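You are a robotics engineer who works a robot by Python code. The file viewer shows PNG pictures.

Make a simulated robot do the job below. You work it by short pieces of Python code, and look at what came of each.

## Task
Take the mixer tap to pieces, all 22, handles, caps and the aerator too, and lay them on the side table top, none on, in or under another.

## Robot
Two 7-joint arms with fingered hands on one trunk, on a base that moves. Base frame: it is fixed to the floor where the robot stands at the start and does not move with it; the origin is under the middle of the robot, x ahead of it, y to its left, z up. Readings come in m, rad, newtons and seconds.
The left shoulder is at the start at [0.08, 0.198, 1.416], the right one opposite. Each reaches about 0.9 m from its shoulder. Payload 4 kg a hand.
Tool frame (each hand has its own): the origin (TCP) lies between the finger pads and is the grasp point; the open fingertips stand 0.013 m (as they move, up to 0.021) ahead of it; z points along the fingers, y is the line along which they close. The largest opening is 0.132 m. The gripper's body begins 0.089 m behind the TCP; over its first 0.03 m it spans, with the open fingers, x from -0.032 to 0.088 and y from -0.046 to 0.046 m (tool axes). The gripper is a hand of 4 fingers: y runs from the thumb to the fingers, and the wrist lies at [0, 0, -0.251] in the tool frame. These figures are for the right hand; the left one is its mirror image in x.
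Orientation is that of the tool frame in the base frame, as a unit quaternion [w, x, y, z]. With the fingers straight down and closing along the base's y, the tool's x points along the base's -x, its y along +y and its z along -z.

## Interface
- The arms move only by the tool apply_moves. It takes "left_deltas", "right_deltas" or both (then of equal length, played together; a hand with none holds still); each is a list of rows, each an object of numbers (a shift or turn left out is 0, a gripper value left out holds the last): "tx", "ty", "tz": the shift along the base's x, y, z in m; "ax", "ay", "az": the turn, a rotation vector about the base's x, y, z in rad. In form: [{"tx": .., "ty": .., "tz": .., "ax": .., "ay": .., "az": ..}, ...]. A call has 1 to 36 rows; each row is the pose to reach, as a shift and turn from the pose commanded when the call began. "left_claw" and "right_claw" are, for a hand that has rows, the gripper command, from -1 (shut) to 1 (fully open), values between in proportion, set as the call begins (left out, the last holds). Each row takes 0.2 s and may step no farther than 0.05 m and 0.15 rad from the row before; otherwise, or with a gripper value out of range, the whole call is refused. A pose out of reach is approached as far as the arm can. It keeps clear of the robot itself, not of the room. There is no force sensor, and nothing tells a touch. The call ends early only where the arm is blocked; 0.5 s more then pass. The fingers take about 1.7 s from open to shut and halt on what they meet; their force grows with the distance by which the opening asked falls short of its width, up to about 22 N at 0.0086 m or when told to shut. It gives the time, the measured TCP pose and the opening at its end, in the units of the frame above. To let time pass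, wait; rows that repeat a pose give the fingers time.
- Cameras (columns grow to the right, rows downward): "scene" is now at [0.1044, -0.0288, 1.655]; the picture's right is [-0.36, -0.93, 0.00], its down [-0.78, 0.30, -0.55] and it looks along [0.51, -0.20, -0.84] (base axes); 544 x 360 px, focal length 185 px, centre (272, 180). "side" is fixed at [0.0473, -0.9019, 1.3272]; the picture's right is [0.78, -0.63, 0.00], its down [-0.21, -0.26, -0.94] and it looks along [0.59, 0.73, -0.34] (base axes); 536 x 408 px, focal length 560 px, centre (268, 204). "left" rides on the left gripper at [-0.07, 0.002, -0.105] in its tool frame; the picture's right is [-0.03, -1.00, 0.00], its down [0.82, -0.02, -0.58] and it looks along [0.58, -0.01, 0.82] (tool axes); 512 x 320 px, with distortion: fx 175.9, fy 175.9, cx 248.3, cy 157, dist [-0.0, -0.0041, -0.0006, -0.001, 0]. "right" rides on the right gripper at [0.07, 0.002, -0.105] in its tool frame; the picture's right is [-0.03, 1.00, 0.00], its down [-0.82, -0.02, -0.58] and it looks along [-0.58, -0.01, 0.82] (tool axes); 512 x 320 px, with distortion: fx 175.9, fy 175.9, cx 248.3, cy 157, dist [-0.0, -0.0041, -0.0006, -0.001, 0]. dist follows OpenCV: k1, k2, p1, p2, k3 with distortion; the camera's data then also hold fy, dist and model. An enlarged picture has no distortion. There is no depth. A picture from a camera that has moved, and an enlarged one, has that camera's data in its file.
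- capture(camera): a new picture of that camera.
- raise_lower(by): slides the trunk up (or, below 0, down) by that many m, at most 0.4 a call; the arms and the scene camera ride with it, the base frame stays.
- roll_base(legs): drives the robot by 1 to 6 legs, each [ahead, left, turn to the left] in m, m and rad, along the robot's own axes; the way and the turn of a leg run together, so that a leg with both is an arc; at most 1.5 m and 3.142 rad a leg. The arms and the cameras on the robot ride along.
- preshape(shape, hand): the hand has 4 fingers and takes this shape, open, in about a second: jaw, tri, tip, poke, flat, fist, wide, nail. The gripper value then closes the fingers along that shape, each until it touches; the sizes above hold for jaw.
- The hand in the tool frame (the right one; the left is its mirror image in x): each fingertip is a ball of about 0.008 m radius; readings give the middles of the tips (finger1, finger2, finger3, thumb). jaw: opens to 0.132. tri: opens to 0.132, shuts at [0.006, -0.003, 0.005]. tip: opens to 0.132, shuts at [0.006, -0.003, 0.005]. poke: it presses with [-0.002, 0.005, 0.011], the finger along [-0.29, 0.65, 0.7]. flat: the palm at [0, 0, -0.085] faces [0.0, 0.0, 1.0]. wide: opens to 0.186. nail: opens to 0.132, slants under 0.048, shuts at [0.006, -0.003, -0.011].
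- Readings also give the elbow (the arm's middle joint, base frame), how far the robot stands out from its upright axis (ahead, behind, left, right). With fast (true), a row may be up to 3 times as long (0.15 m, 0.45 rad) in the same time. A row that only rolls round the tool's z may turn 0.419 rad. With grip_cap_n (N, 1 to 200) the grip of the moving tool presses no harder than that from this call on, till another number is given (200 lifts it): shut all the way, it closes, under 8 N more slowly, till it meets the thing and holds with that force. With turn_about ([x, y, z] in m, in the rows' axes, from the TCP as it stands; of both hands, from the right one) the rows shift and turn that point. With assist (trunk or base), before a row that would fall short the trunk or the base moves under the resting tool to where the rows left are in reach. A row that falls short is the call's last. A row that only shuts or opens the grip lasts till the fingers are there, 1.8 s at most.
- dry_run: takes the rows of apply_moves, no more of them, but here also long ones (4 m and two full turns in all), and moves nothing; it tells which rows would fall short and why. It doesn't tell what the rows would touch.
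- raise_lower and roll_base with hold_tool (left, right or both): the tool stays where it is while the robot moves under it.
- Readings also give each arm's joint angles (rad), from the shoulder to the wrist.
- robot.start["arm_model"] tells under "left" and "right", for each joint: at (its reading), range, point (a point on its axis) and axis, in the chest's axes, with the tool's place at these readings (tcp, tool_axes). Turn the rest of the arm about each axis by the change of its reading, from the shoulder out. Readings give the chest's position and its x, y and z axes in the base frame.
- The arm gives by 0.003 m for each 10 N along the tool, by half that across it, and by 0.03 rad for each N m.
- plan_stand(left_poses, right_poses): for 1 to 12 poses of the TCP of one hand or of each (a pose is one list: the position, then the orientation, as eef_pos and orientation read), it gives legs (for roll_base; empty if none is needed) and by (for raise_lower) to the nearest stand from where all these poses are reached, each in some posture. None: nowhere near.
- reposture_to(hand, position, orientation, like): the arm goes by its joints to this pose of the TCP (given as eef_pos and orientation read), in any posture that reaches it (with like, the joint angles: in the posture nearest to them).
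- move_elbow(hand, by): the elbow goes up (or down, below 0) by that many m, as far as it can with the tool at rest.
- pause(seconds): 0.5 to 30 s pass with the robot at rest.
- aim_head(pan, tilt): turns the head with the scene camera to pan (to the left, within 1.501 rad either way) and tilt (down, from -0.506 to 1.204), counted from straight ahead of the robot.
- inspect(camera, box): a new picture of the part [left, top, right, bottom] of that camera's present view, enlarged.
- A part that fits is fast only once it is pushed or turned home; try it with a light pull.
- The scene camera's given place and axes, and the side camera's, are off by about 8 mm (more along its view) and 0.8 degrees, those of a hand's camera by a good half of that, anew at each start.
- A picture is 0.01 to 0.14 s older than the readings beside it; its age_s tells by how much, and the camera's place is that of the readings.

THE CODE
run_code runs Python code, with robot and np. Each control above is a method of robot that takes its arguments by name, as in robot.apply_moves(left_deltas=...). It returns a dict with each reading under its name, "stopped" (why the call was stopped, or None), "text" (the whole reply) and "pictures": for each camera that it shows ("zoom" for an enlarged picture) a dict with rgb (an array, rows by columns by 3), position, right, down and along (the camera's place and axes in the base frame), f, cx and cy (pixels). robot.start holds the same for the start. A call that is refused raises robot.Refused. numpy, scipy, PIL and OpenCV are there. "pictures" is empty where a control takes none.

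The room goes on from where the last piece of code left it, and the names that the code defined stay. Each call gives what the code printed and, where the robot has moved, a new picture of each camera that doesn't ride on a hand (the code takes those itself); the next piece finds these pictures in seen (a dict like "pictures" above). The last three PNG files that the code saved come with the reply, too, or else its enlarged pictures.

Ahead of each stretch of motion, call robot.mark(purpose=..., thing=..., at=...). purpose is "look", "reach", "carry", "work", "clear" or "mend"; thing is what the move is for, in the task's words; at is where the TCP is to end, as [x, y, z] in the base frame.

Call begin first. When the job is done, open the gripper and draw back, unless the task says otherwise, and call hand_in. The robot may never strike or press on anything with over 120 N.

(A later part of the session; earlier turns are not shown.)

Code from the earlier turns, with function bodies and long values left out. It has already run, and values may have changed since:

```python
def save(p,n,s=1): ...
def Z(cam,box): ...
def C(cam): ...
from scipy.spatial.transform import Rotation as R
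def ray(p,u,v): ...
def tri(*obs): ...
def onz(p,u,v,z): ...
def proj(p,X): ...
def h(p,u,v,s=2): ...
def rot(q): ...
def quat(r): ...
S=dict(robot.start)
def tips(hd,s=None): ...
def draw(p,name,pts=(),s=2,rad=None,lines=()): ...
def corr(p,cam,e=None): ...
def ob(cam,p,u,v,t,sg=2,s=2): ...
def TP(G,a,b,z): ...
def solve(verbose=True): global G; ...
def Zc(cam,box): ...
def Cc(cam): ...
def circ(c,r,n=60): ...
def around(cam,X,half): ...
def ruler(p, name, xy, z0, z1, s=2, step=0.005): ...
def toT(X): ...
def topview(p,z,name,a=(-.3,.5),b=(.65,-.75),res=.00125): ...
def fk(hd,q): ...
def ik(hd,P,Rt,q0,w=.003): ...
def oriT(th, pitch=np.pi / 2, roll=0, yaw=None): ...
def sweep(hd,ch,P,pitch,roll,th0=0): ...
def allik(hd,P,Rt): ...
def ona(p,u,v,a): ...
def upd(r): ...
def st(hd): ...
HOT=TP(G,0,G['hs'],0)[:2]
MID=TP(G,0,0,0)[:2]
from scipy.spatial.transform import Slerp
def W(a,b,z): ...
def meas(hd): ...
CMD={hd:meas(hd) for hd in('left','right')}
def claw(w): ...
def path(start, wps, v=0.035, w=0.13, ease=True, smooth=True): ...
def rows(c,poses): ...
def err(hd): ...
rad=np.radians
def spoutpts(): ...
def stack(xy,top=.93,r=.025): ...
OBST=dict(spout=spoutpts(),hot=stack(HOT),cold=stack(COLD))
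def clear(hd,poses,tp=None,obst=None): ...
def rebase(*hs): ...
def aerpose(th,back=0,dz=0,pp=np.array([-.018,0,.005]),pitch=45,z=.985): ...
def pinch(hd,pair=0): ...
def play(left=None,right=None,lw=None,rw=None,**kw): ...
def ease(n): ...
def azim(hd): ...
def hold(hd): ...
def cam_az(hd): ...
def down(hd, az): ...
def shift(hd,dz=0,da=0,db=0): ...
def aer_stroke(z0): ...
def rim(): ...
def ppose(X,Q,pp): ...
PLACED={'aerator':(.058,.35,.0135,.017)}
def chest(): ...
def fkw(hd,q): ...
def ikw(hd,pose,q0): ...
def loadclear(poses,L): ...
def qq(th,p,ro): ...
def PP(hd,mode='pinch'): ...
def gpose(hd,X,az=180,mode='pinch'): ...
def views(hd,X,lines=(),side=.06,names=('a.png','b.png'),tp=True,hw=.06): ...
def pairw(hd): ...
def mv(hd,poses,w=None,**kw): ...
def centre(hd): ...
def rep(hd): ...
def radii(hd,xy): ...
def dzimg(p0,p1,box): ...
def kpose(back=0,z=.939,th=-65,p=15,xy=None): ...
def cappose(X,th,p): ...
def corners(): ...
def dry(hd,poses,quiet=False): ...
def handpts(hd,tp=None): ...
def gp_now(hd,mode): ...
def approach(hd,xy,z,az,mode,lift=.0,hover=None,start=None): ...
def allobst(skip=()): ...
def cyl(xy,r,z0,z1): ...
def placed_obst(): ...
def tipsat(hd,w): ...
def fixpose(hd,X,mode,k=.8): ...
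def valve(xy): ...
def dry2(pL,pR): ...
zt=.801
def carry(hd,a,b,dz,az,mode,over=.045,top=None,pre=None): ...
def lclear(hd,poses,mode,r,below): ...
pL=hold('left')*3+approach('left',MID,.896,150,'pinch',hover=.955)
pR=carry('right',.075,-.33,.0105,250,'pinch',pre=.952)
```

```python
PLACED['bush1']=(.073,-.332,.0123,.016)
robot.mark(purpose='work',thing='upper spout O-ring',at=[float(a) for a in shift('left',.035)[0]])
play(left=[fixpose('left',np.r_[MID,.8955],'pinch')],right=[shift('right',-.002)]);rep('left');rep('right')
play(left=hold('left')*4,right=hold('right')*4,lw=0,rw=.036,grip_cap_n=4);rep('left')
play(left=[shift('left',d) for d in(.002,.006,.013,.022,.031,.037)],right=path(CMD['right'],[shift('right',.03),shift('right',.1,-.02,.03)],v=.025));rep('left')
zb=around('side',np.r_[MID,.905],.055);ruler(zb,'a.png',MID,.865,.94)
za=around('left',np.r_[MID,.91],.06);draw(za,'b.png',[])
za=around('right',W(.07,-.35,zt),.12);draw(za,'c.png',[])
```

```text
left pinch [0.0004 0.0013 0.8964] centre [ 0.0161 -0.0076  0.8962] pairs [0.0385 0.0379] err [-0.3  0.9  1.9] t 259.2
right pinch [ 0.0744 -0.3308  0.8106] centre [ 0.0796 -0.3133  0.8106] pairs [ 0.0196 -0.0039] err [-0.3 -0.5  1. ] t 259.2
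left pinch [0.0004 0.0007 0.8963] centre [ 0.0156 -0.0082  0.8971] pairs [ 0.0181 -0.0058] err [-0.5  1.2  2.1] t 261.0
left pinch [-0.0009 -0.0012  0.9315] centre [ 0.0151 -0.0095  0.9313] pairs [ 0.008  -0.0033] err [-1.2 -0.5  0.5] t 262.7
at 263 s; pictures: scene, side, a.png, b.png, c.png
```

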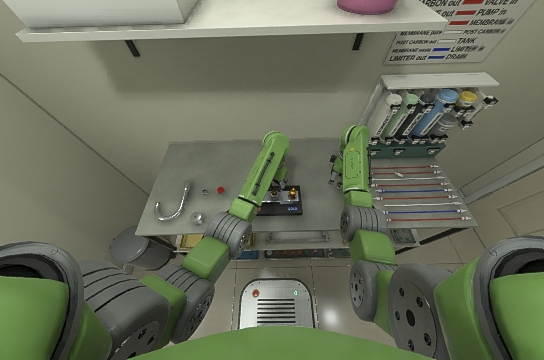

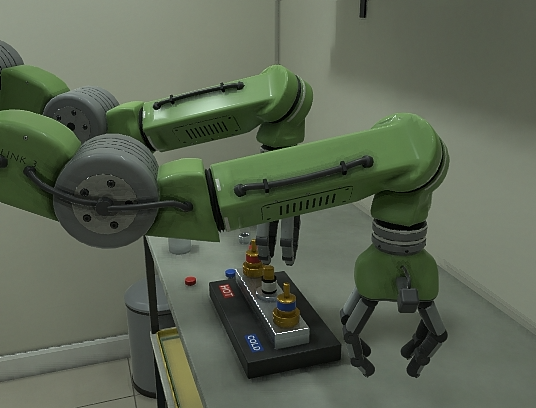

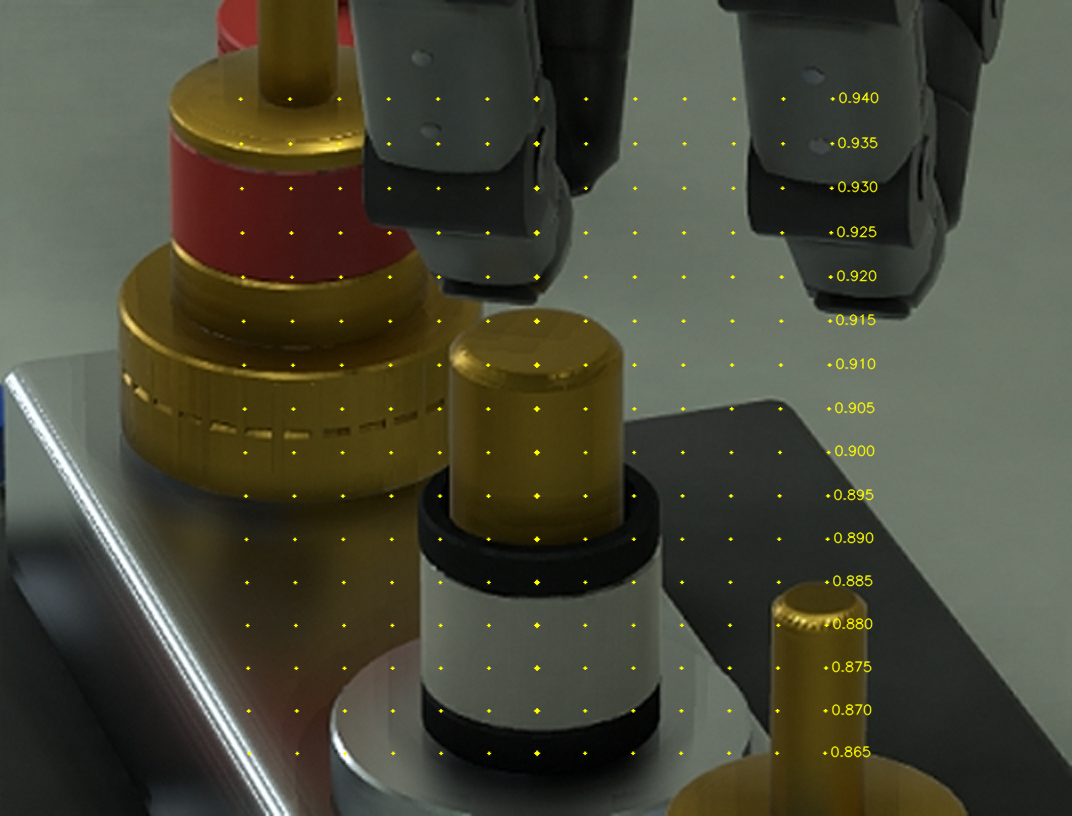

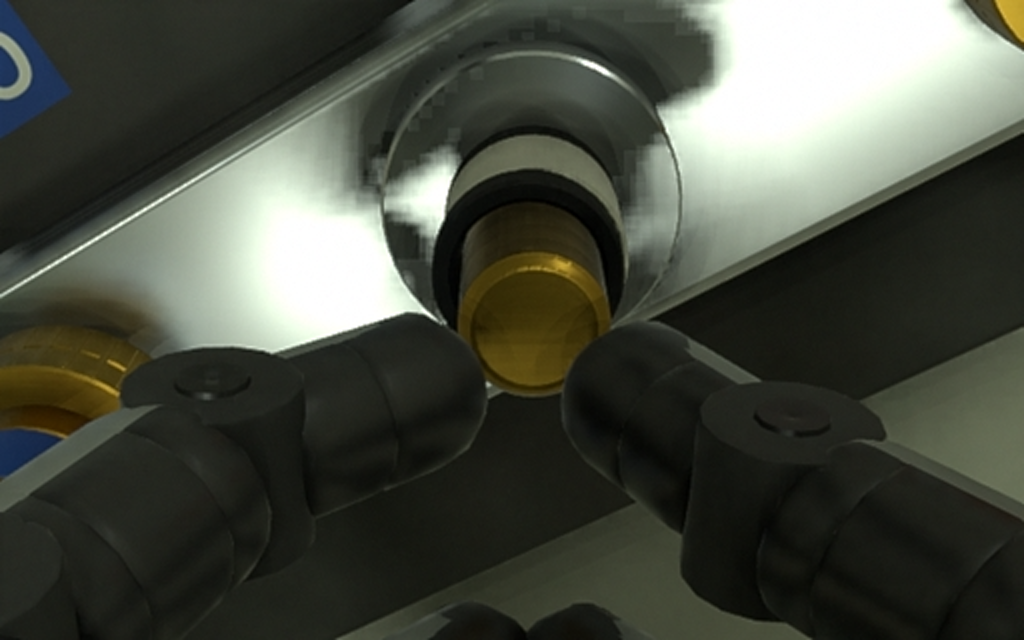

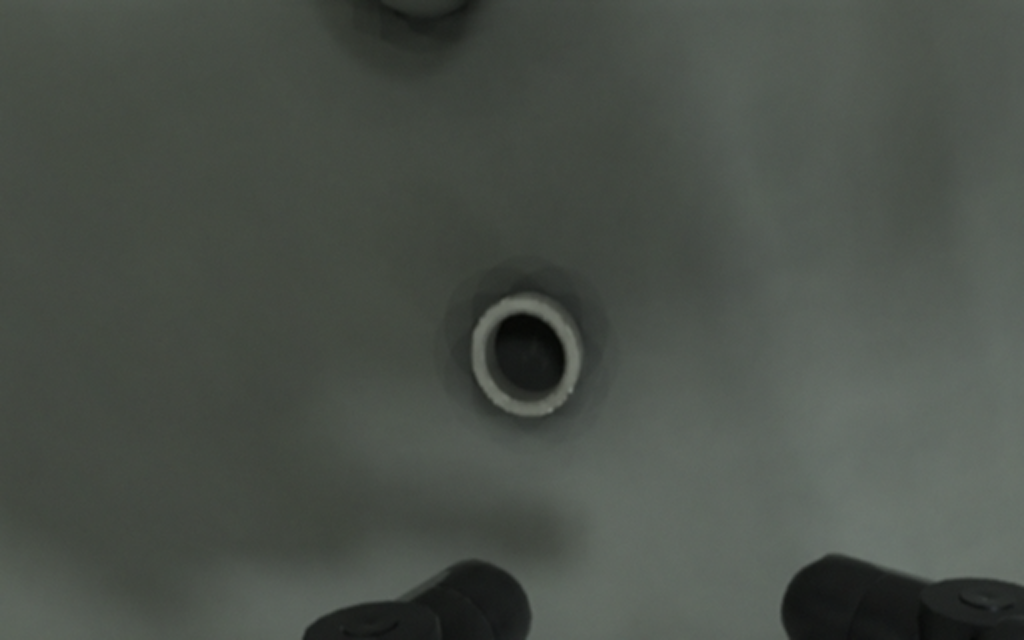

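```python
robot.mark(purpose='mend',thing='upper spout O-ring',at=[float(a) for a in gpose('left',np.r_[MID,.8932],150)[0]])
def bias(hd,d): CMD[hd]=(CMD[hd][0]+np.array(d),CMD[hd][1])
bias('left',[0,0,.0012])
mv('left',hold('left')+path(CMD['left'],[gpose('left',np.r_[MID,.8932],150)],v=.012),.034);rep('left')
LR=[circ(np.r_[MID,.89],.01225),circ(np.r_[MID,.8945],.01225)]
_=views('left',np.r_[MID,.893],LR,side=.04,hw=.05)
```

```text
left pinch [-0.0009 -0.0014  0.8925] centre [ 0.0147 -0.0108  0.8931] pairs [0.0341 0.0344] err [-1.1 -1.7  0.3] t 264.9
at 265 s; pictures: scene, side, a.png, b.png
```

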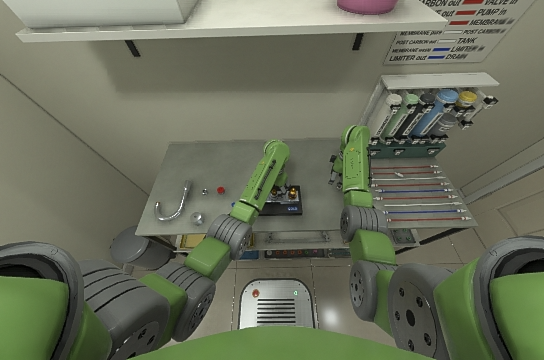

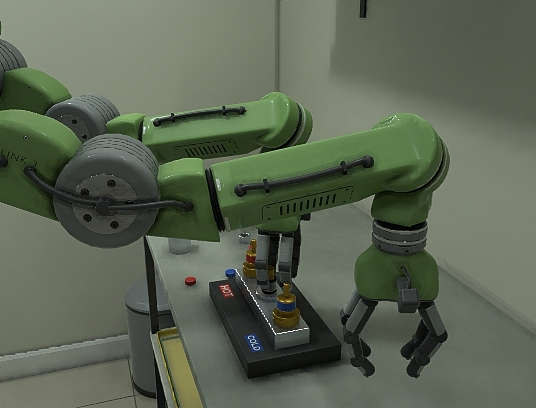

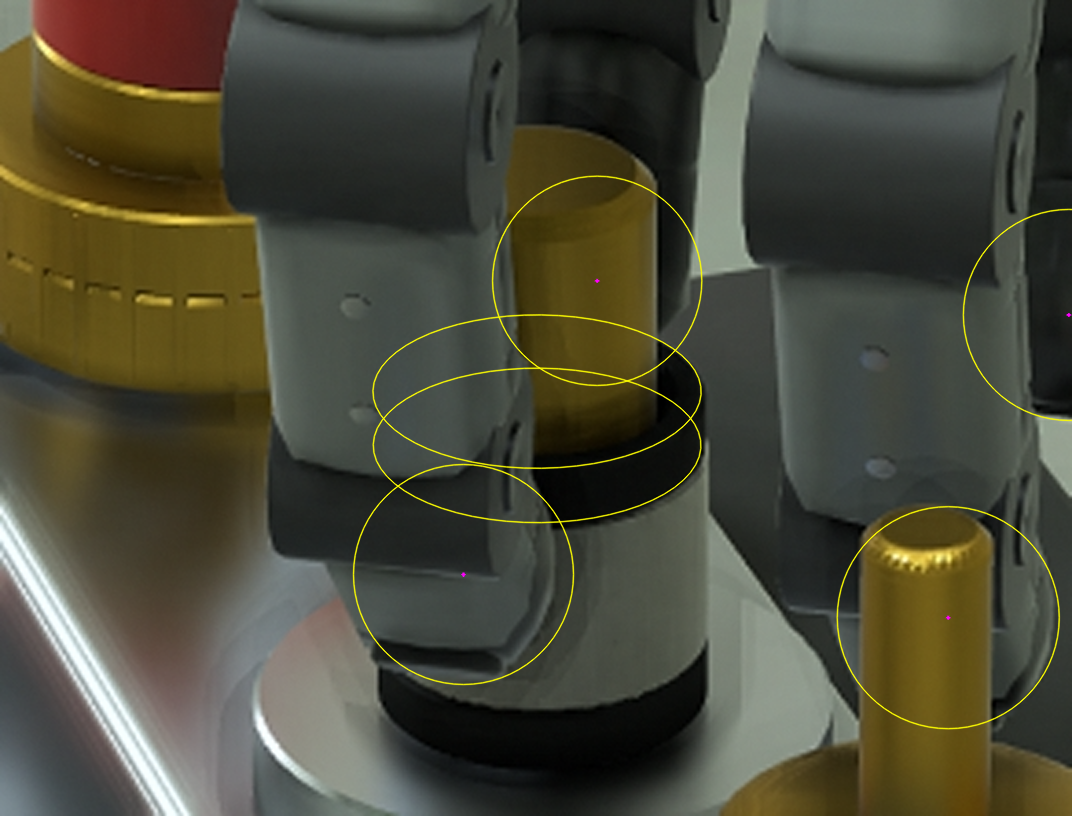

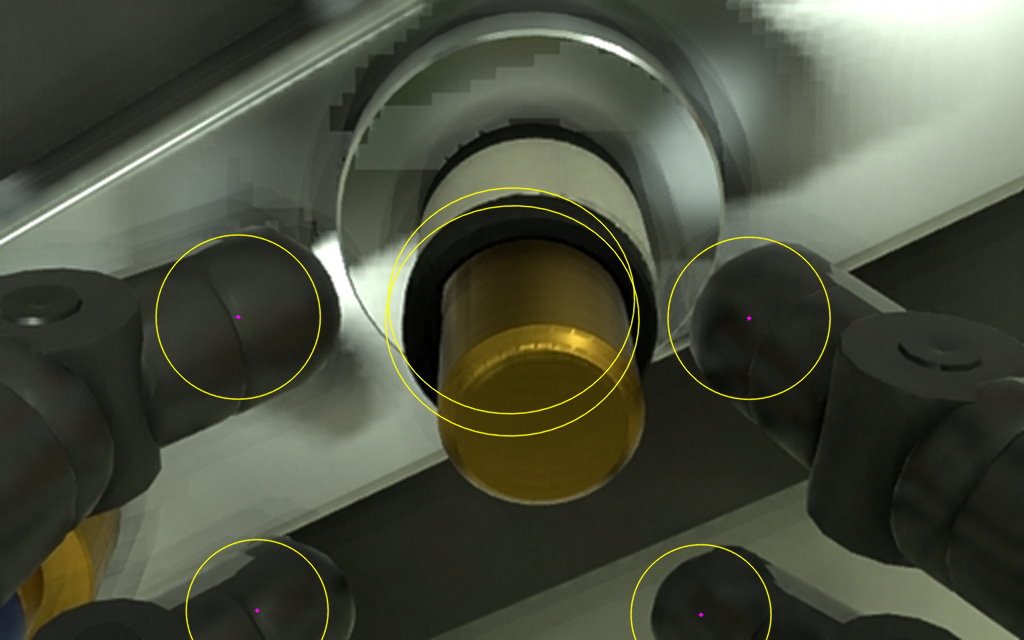

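```python
robot.mark(purpose='work',thing='upper spout O-ring',at=[float(a) for a in shift('left',.035)[0]])
mv('left',[shift('left',0,.0008,.0013)]*3,.0215,grip_cap_n=4);rep('left')
zb=around('side',np.r_[MID,.893],.04);draw(zb,'c.png',tips('left'),rad=.008,lines=LR)
mv('left',[shift('left',d) for d in(.002,.005,.008)]);rep('left')
_=views('left',np.r_[MID,.893],LR,side=.04,hw=.05)
```

```text
left pinch [-0.0001  0.0003  0.8914] centre [ 0.0155 -0.0088  0.8919] pairs [0.023  0.0223] err [-1.  -0.9 -0.9] t 266.0
left pinch [ 0.     -0.0004  0.9009] centre [ 0.0155 -0.0092  0.9008] pairs [0.0223 0.0223] err [-1.1 -1.2 -0.7] t 266.9
at 267 s; pictures: scene, side, c.png, a.png, b.png
```

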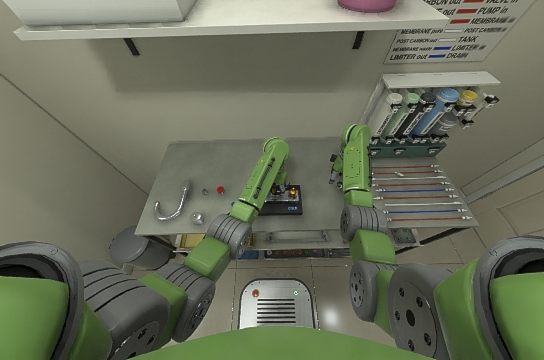

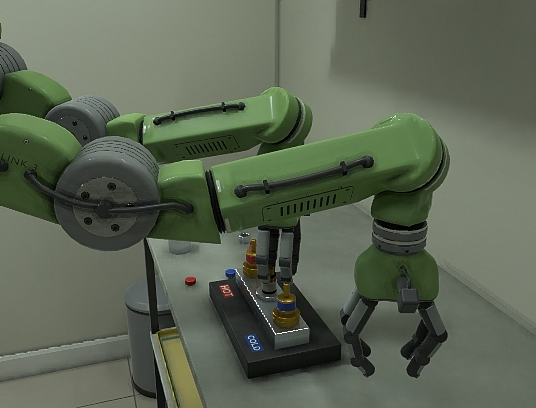

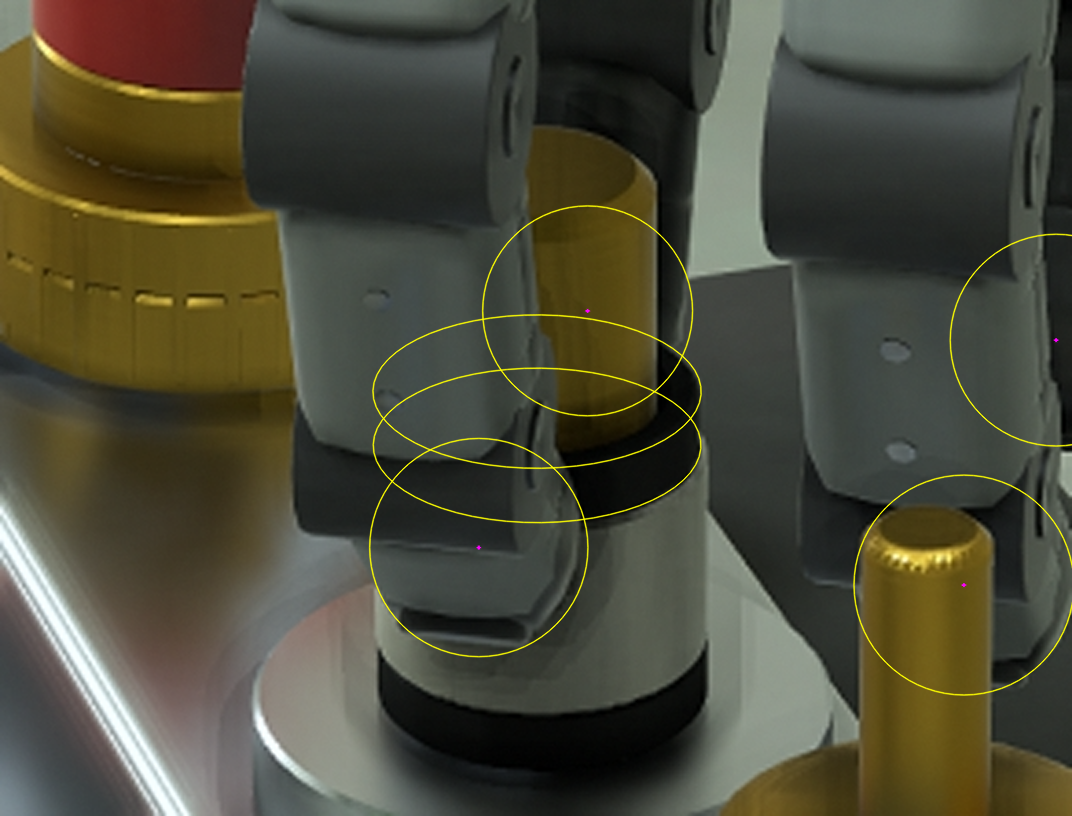

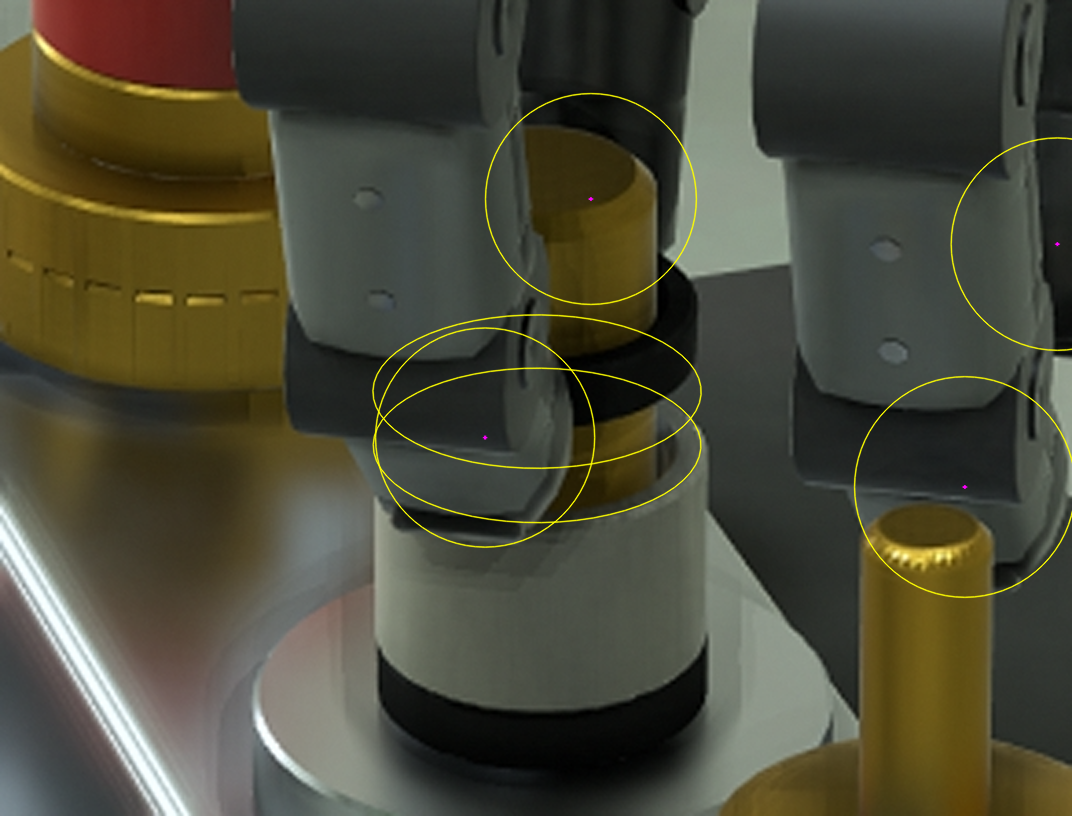

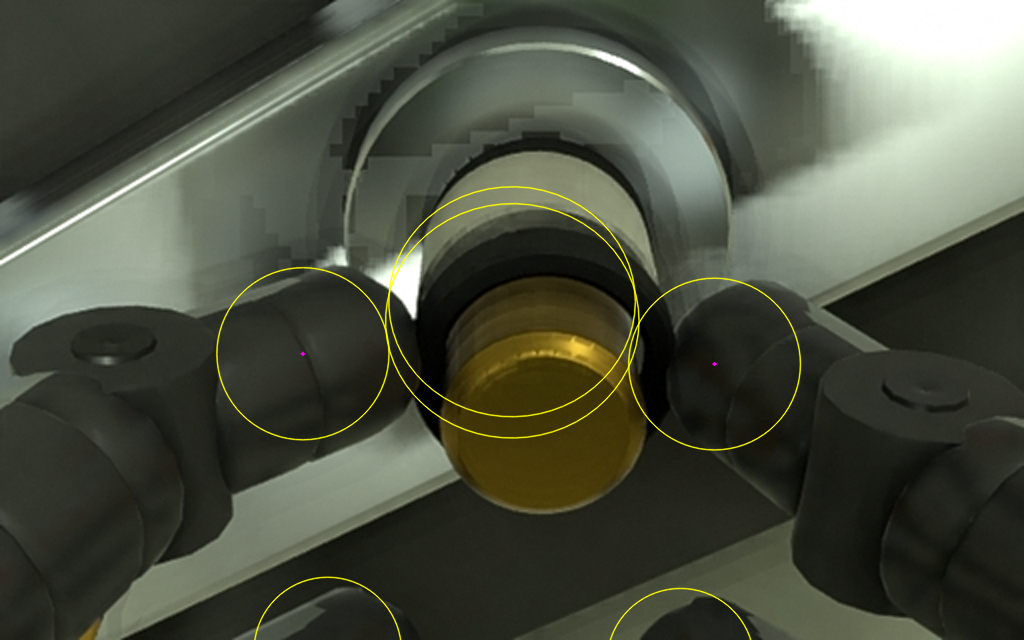

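```python
mv('left',[shift('left',d) for d in(.006,.014,.023,.031)]);rep('left')
_=views('left',np.r_[MID,.92],[],side=.045,hw=.05,tp=False)
```

```text
left pinch [-0.0006  0.0002  0.9341] centre [ 0.0149 -0.0087  0.9342] pairs [0.0221 0.0223] err [-1.9 -0.6  2. ] t 268.3
at 268 s; pictures: scene, side, a.png, b.png
```

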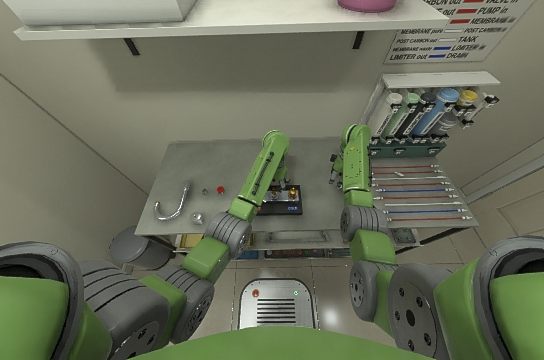

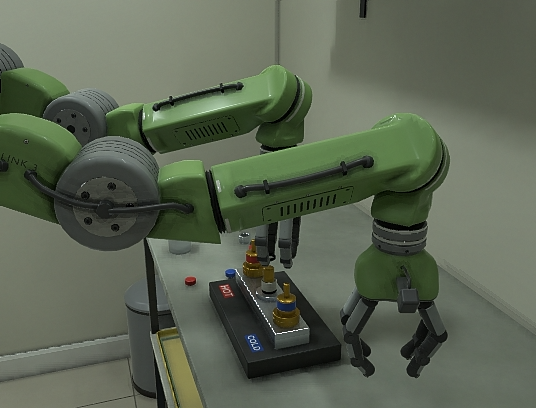

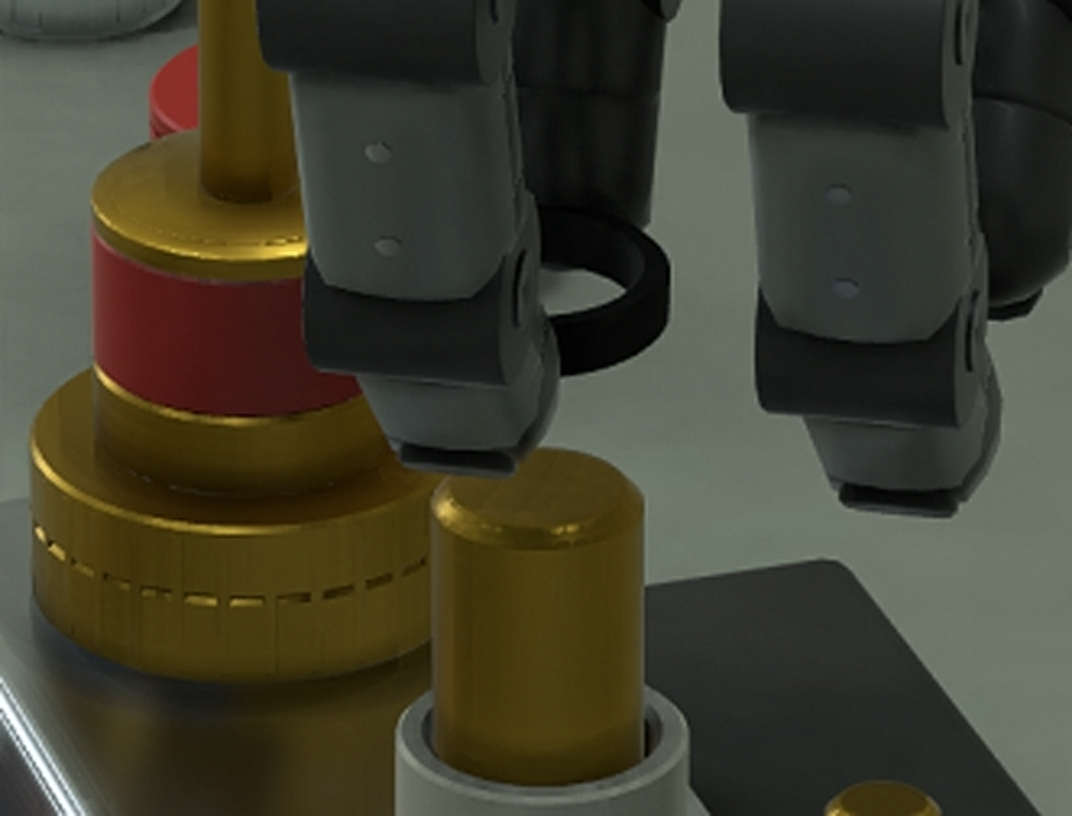

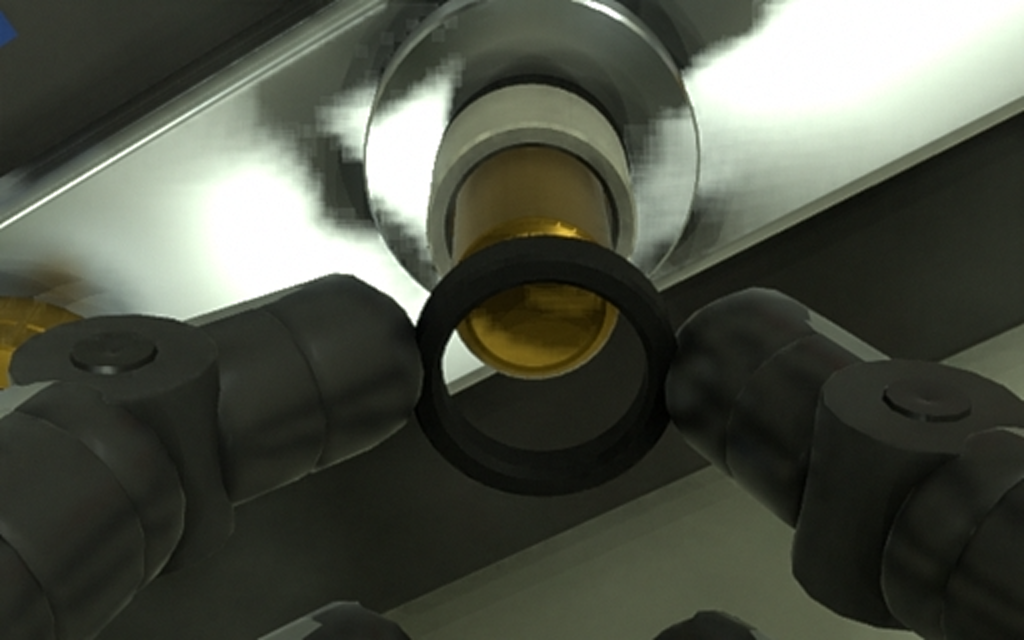

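```python
def corners():
    return np.array([np.r_[W(a,b,z),.008] for a in np.linspace(-.066,.065,14) for b in np.linspace(-.121,.121,25) for z in (.824,.81)]+[np.r_[W(a,b,.853),.008] for a in (-.019,-.006,.006,.019) for b in np.linspace(-.104,.104,22)])
OBST['base']=corners()
OBST['mid']=np.vstack([cyl(MID,.021,.861,.869),cyl(MID,.0123,.869,.89),cyl(MID,.009,.885,.912)])
pL=carry('left',.065,.19,.0105,170,'pinch',pre=.955)
pR=hold('right')*2+approach('right',MID,.8835,250,'pinch',hover=.955)
print(len(pR),len(pL),clear('right',pR,tipsat('right',.036),allobst()),clear('left',pL,tipsat('left',.033),allobst()))
if dry2(pL,pR):
    robot.mark(purpose='carry',thing='upper spout O-ring',at=[float(a) for a in pL[-1][0]])
    play(left=pL,right=pR);rep('left');rep('right')
    _=views('right',np.r_[MID,.885],[circ(np.r_[MID,.89],.01225),circ(np.r_[MID,.874],.01225)],side=.05,hw=.06)
    za=around('left',pinch('left'),.06);draw(za,'c.png',[])
```

```text
18 12 [ 86  86  99 110  84  56  33  27  27  36  35  34  27  17  10   9   6   6] [33 31 33 28 46 63 60 45 30 16  7  2]
ok gap 0.186
at 268 s; pictures: scene, side
```

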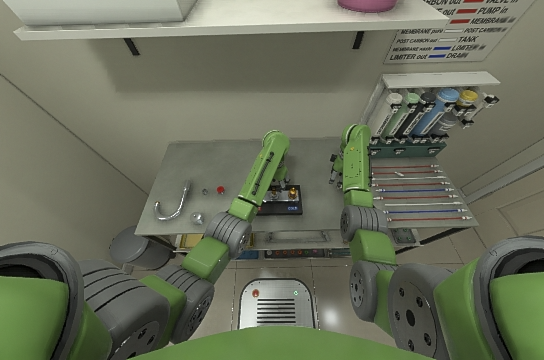

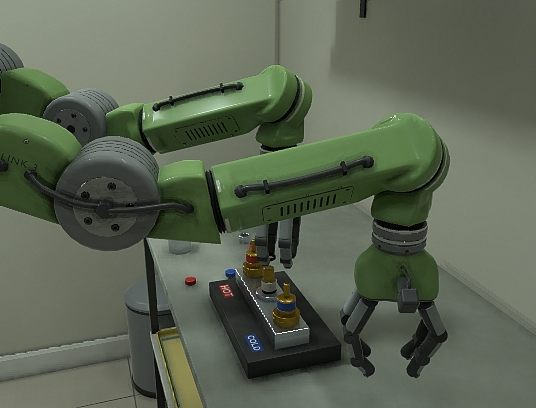

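```python
pL=carry('left',-.012,.275,.0105,150,'pinch',pre=.955)
print(clear('left',pL,tipsat('left',.033),allobst()))
if dry2(pL,pR):
    robot.mark(purpose='carry',thing='upper spout O-ring',at=[float(a) for a in pL[-1][0]])
    play(left=pL,right=pR);rep('left');rep('right')
    _=views('right',np.r_[MID,.885],[circ(np.r_[MID,.89],.01225),circ(np.r_[MID,.874],.01225)],side=.05,hw=.06)
    za=around('left',pinch('left'),.06);draw(za,'c.png',[])
```

```text
[33 28 25 25 31 53 72 72 42 13  6  5  2]
ok gap 0.249
left pinch [-0.0136  0.2749  0.8108] centre [0.0018 0.2656 0.8107] pairs [0.0204 0.0223] err [-2.2 -0.5 -1. ] t 273.0
right pinch [-0.0014  0.0008  0.8846] centre [0.0049 0.0177 0.8845] pairs [0.0366 0.0359] err [-1.3  1.   1.2] t 273.0
at 273 s; pictures: scene, side, a.png, b.png, c.png
```

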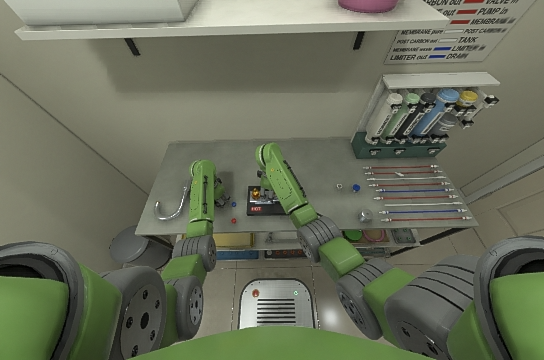

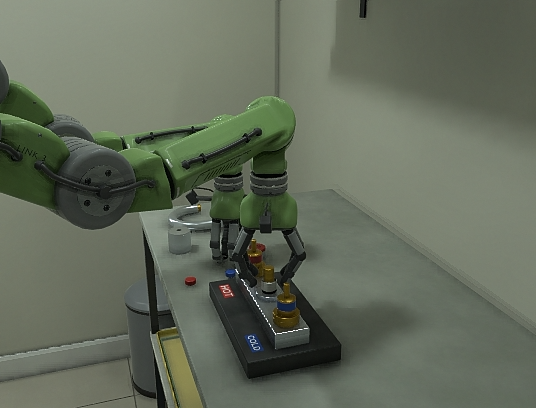

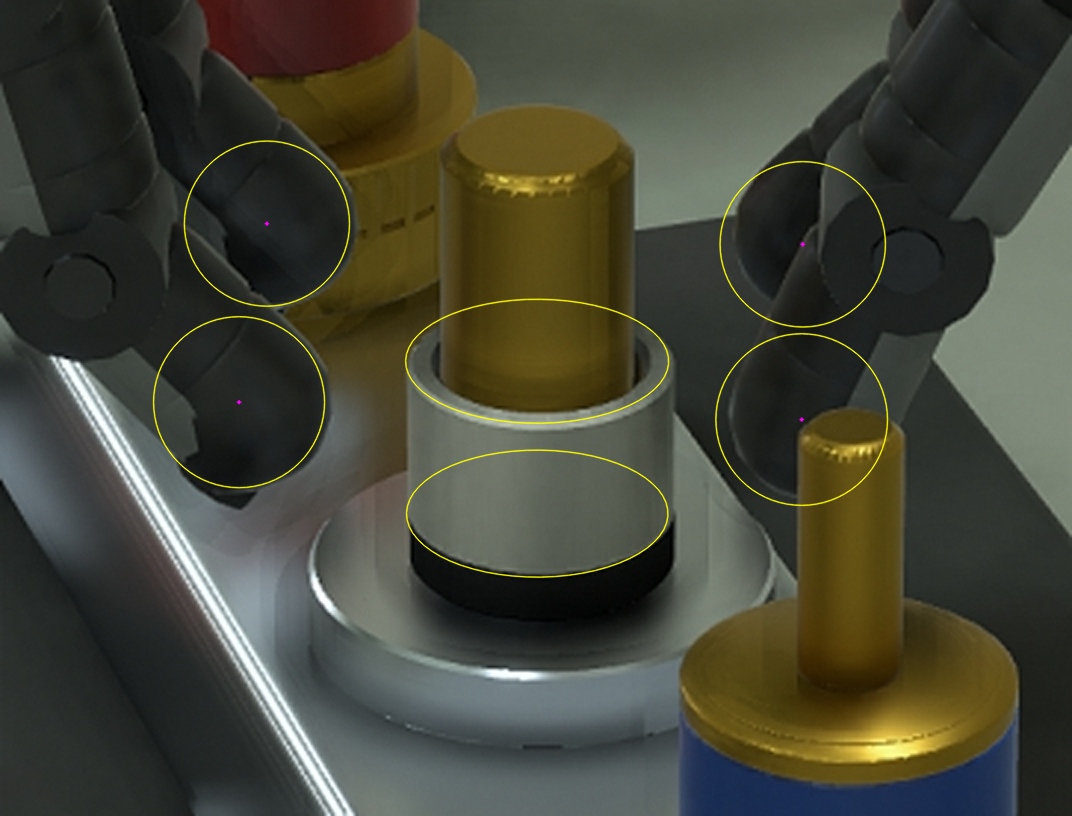

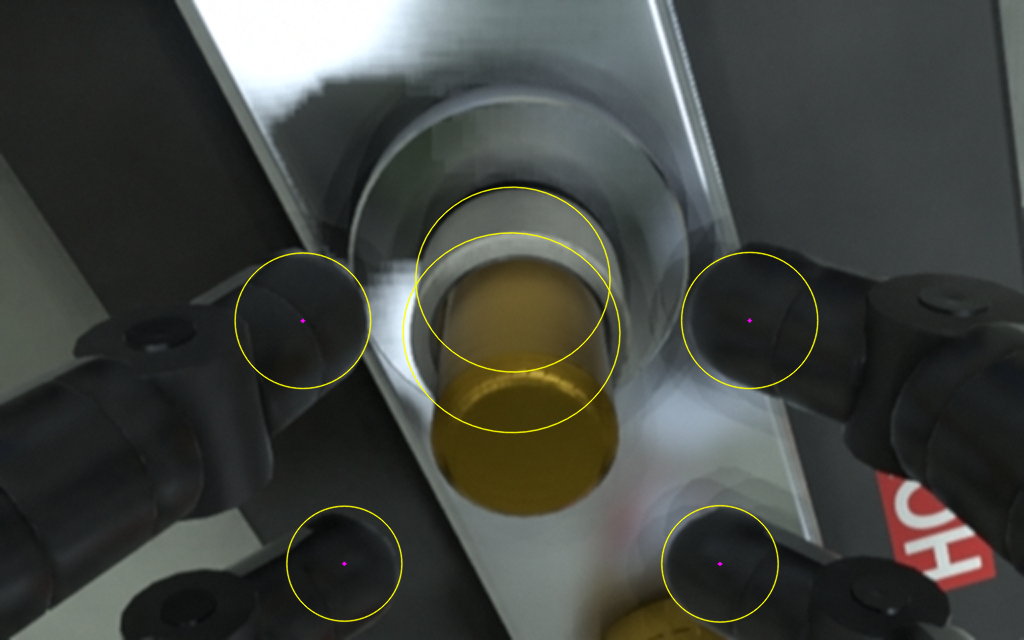

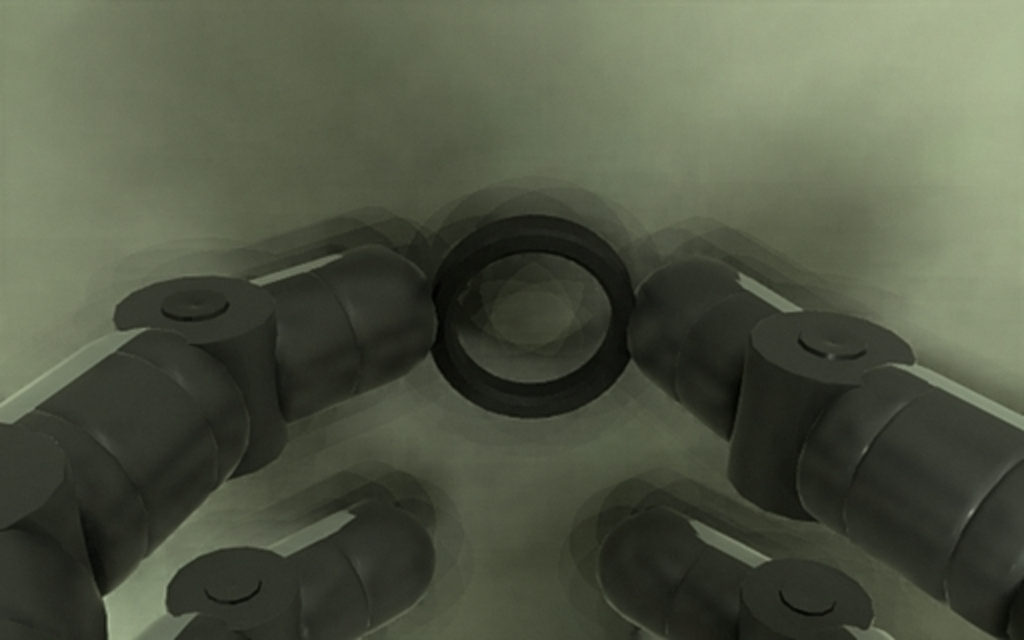

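```python
PLACED['ring1']=(-.0135,.275,.0123,.005)
robot.mark(purpose='work',thing='lower spout bush',at=[float(a) for a in shift('right',.05)[0]])
play(left=hold('left')*3,right=[fixpose('right',np.r_[MID,.8835],'pinch')]*3,lw=.033,rw=.0205,grip_cap_n=4);rep('left');rep('right');bz=pinch('right')[2]
play(left=path(CMD['left'],[shift('left',.025),shift('left',.09,0,-.01)],v=.02),right=[shift('right',d) for d in(.002,.007,.016,.027,.039,.05)]);rep('right')
zb=around('side',np.r_[MID,.90],.06);ruler(zb,'a.png',MID,.86,.94)
za=around('right',np.r_[MID,.91],.06);draw(za,'b.png',[])
za=around('left',W(-.013,.275,zt),.12);draw(za,'c.png',[])
```

```text
left pinch [-0.0138  0.2752  0.8104] centre [0.0014 0.2662 0.8102] pairs [0.033  0.0323] err [-2.4 -0.4 -1.1] t 274.1
right pinch [0.0001 0.0001 0.8833] centre [0.0062 0.017  0.8838] pairs [0.0192 0.0099] err [-1.2  0.7  1.1] t 274.1
right pinch [ 0.     -0.002   0.9347] centre [0.0062 0.0152 0.9347] pairs [0.0236 0.0186] err [-0.4 -1.5  2.3] t 275.7
at 276 s; pictures: scene, side, a.png, b.png, c.png
```

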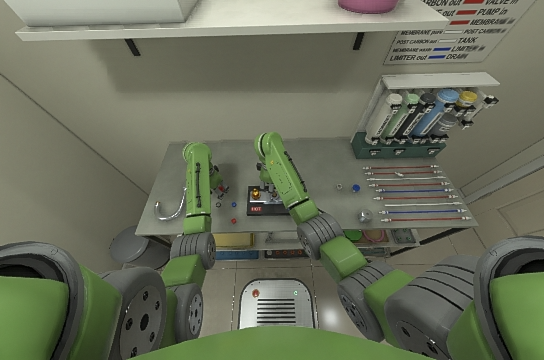

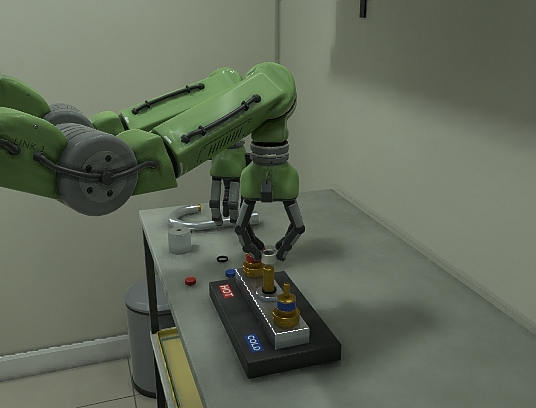

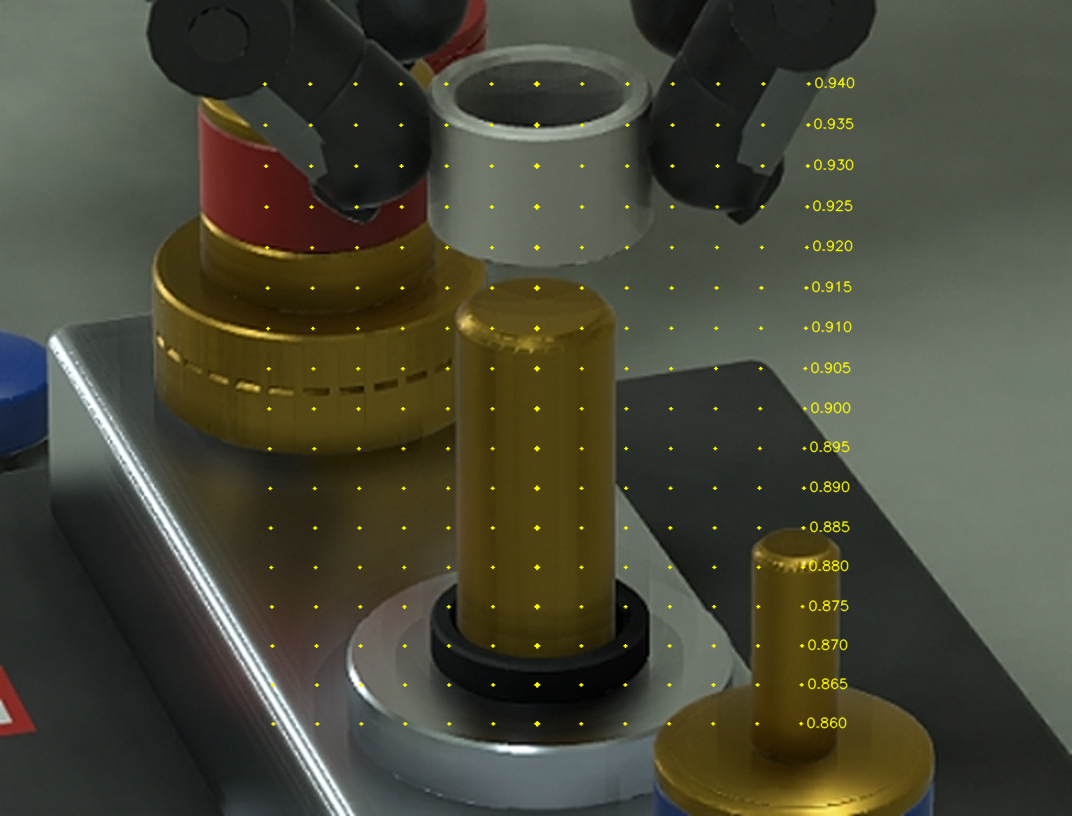

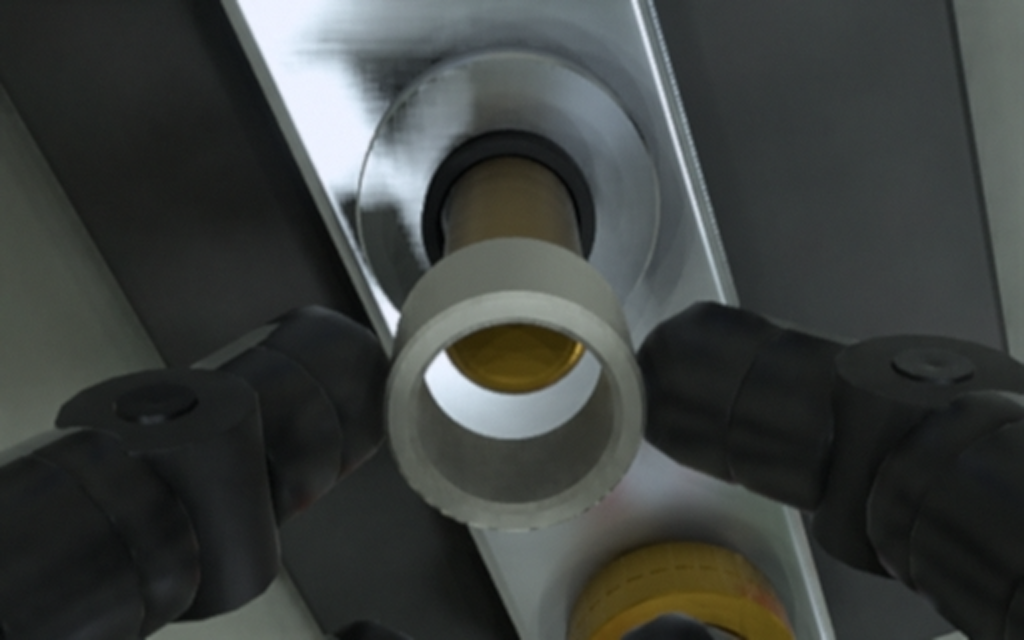

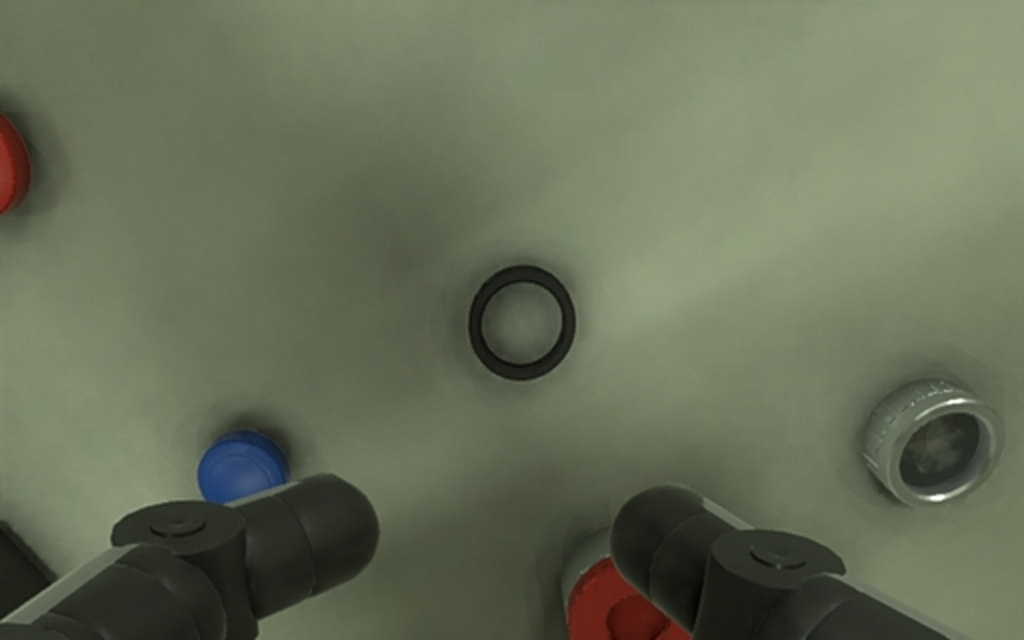

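```python
OBST['mid']=np.vstack([cyl(MID,.021,.861,.869),cyl(MID,.0123,.869,.874),cyl(MID,.009,.87,.912)])
pR=carry('right',.075,-.258,.0108,250,'pinch',pre=.955)
pL=hold('left')*3+approach('left',HOT,.872,75,'jaw',hover=.955)
print(len(pR),len(pL),clear('right',pR,tipsat('right',.036),allobst()),clear('left',pL,tipsat('left',.046),allobst()))
if dry2(pL,pR):
    robot.mark(purpose='carry',thing='lower spout bush',at=[float(a) for a in pR[-1][0]])
    play(left=pL,right=pR,lw=.046,rw=0,grip_cap_n=4);rep('left');rep('right');st('left')
    print([l for l in S['text'].split('\n') if 'allow' in l])
    LV=lambda xy:[circ(np.r_[xy,.877],.0205),circ(np.r_[xy,.903],.0145)]
    _=views('left',np.r_[HOT,.88],LV(HOT),side=.06,hw=.07)
    za=around('right',pinch('right'),.06);draw(za,'c.png',[])
```

```text
13 21 [36 35 26 24 34 54 71 82 63 31 17  8  3] [ 70  70  70  79  91 100  94  88  79  69  60  50  35  29  32  28  23  15
  13   8   5]
ok gap 0.248
left pinch [0.0024 0.1007 0.8715] centre [-0.002   0.0832  0.8718] pairs [0.0469 0.0457] err [-2.2 -1.4  0.1] t 281.1
right pinch [ 0.075  -0.2583  0.8132] centre [ 0.0811 -0.2412  0.8146] pairs [0.0199 0.004 ] err [ 0.  -0.1  2. ] t 281.1
left T [-0.0022  0.0833  0.8771] w 0.0458 q [-0.26  0.12  0.46  1.22  0.81 -2.26 -2.33] t 281.1
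["left joints allow a turn about the tool's z of: [0.698, -5.585]", "right joints allow a turn about the tool's z of: [3.316, -2.793]"]
at 281 s; pictures: scene, side, a.png, b.png, c.png
```

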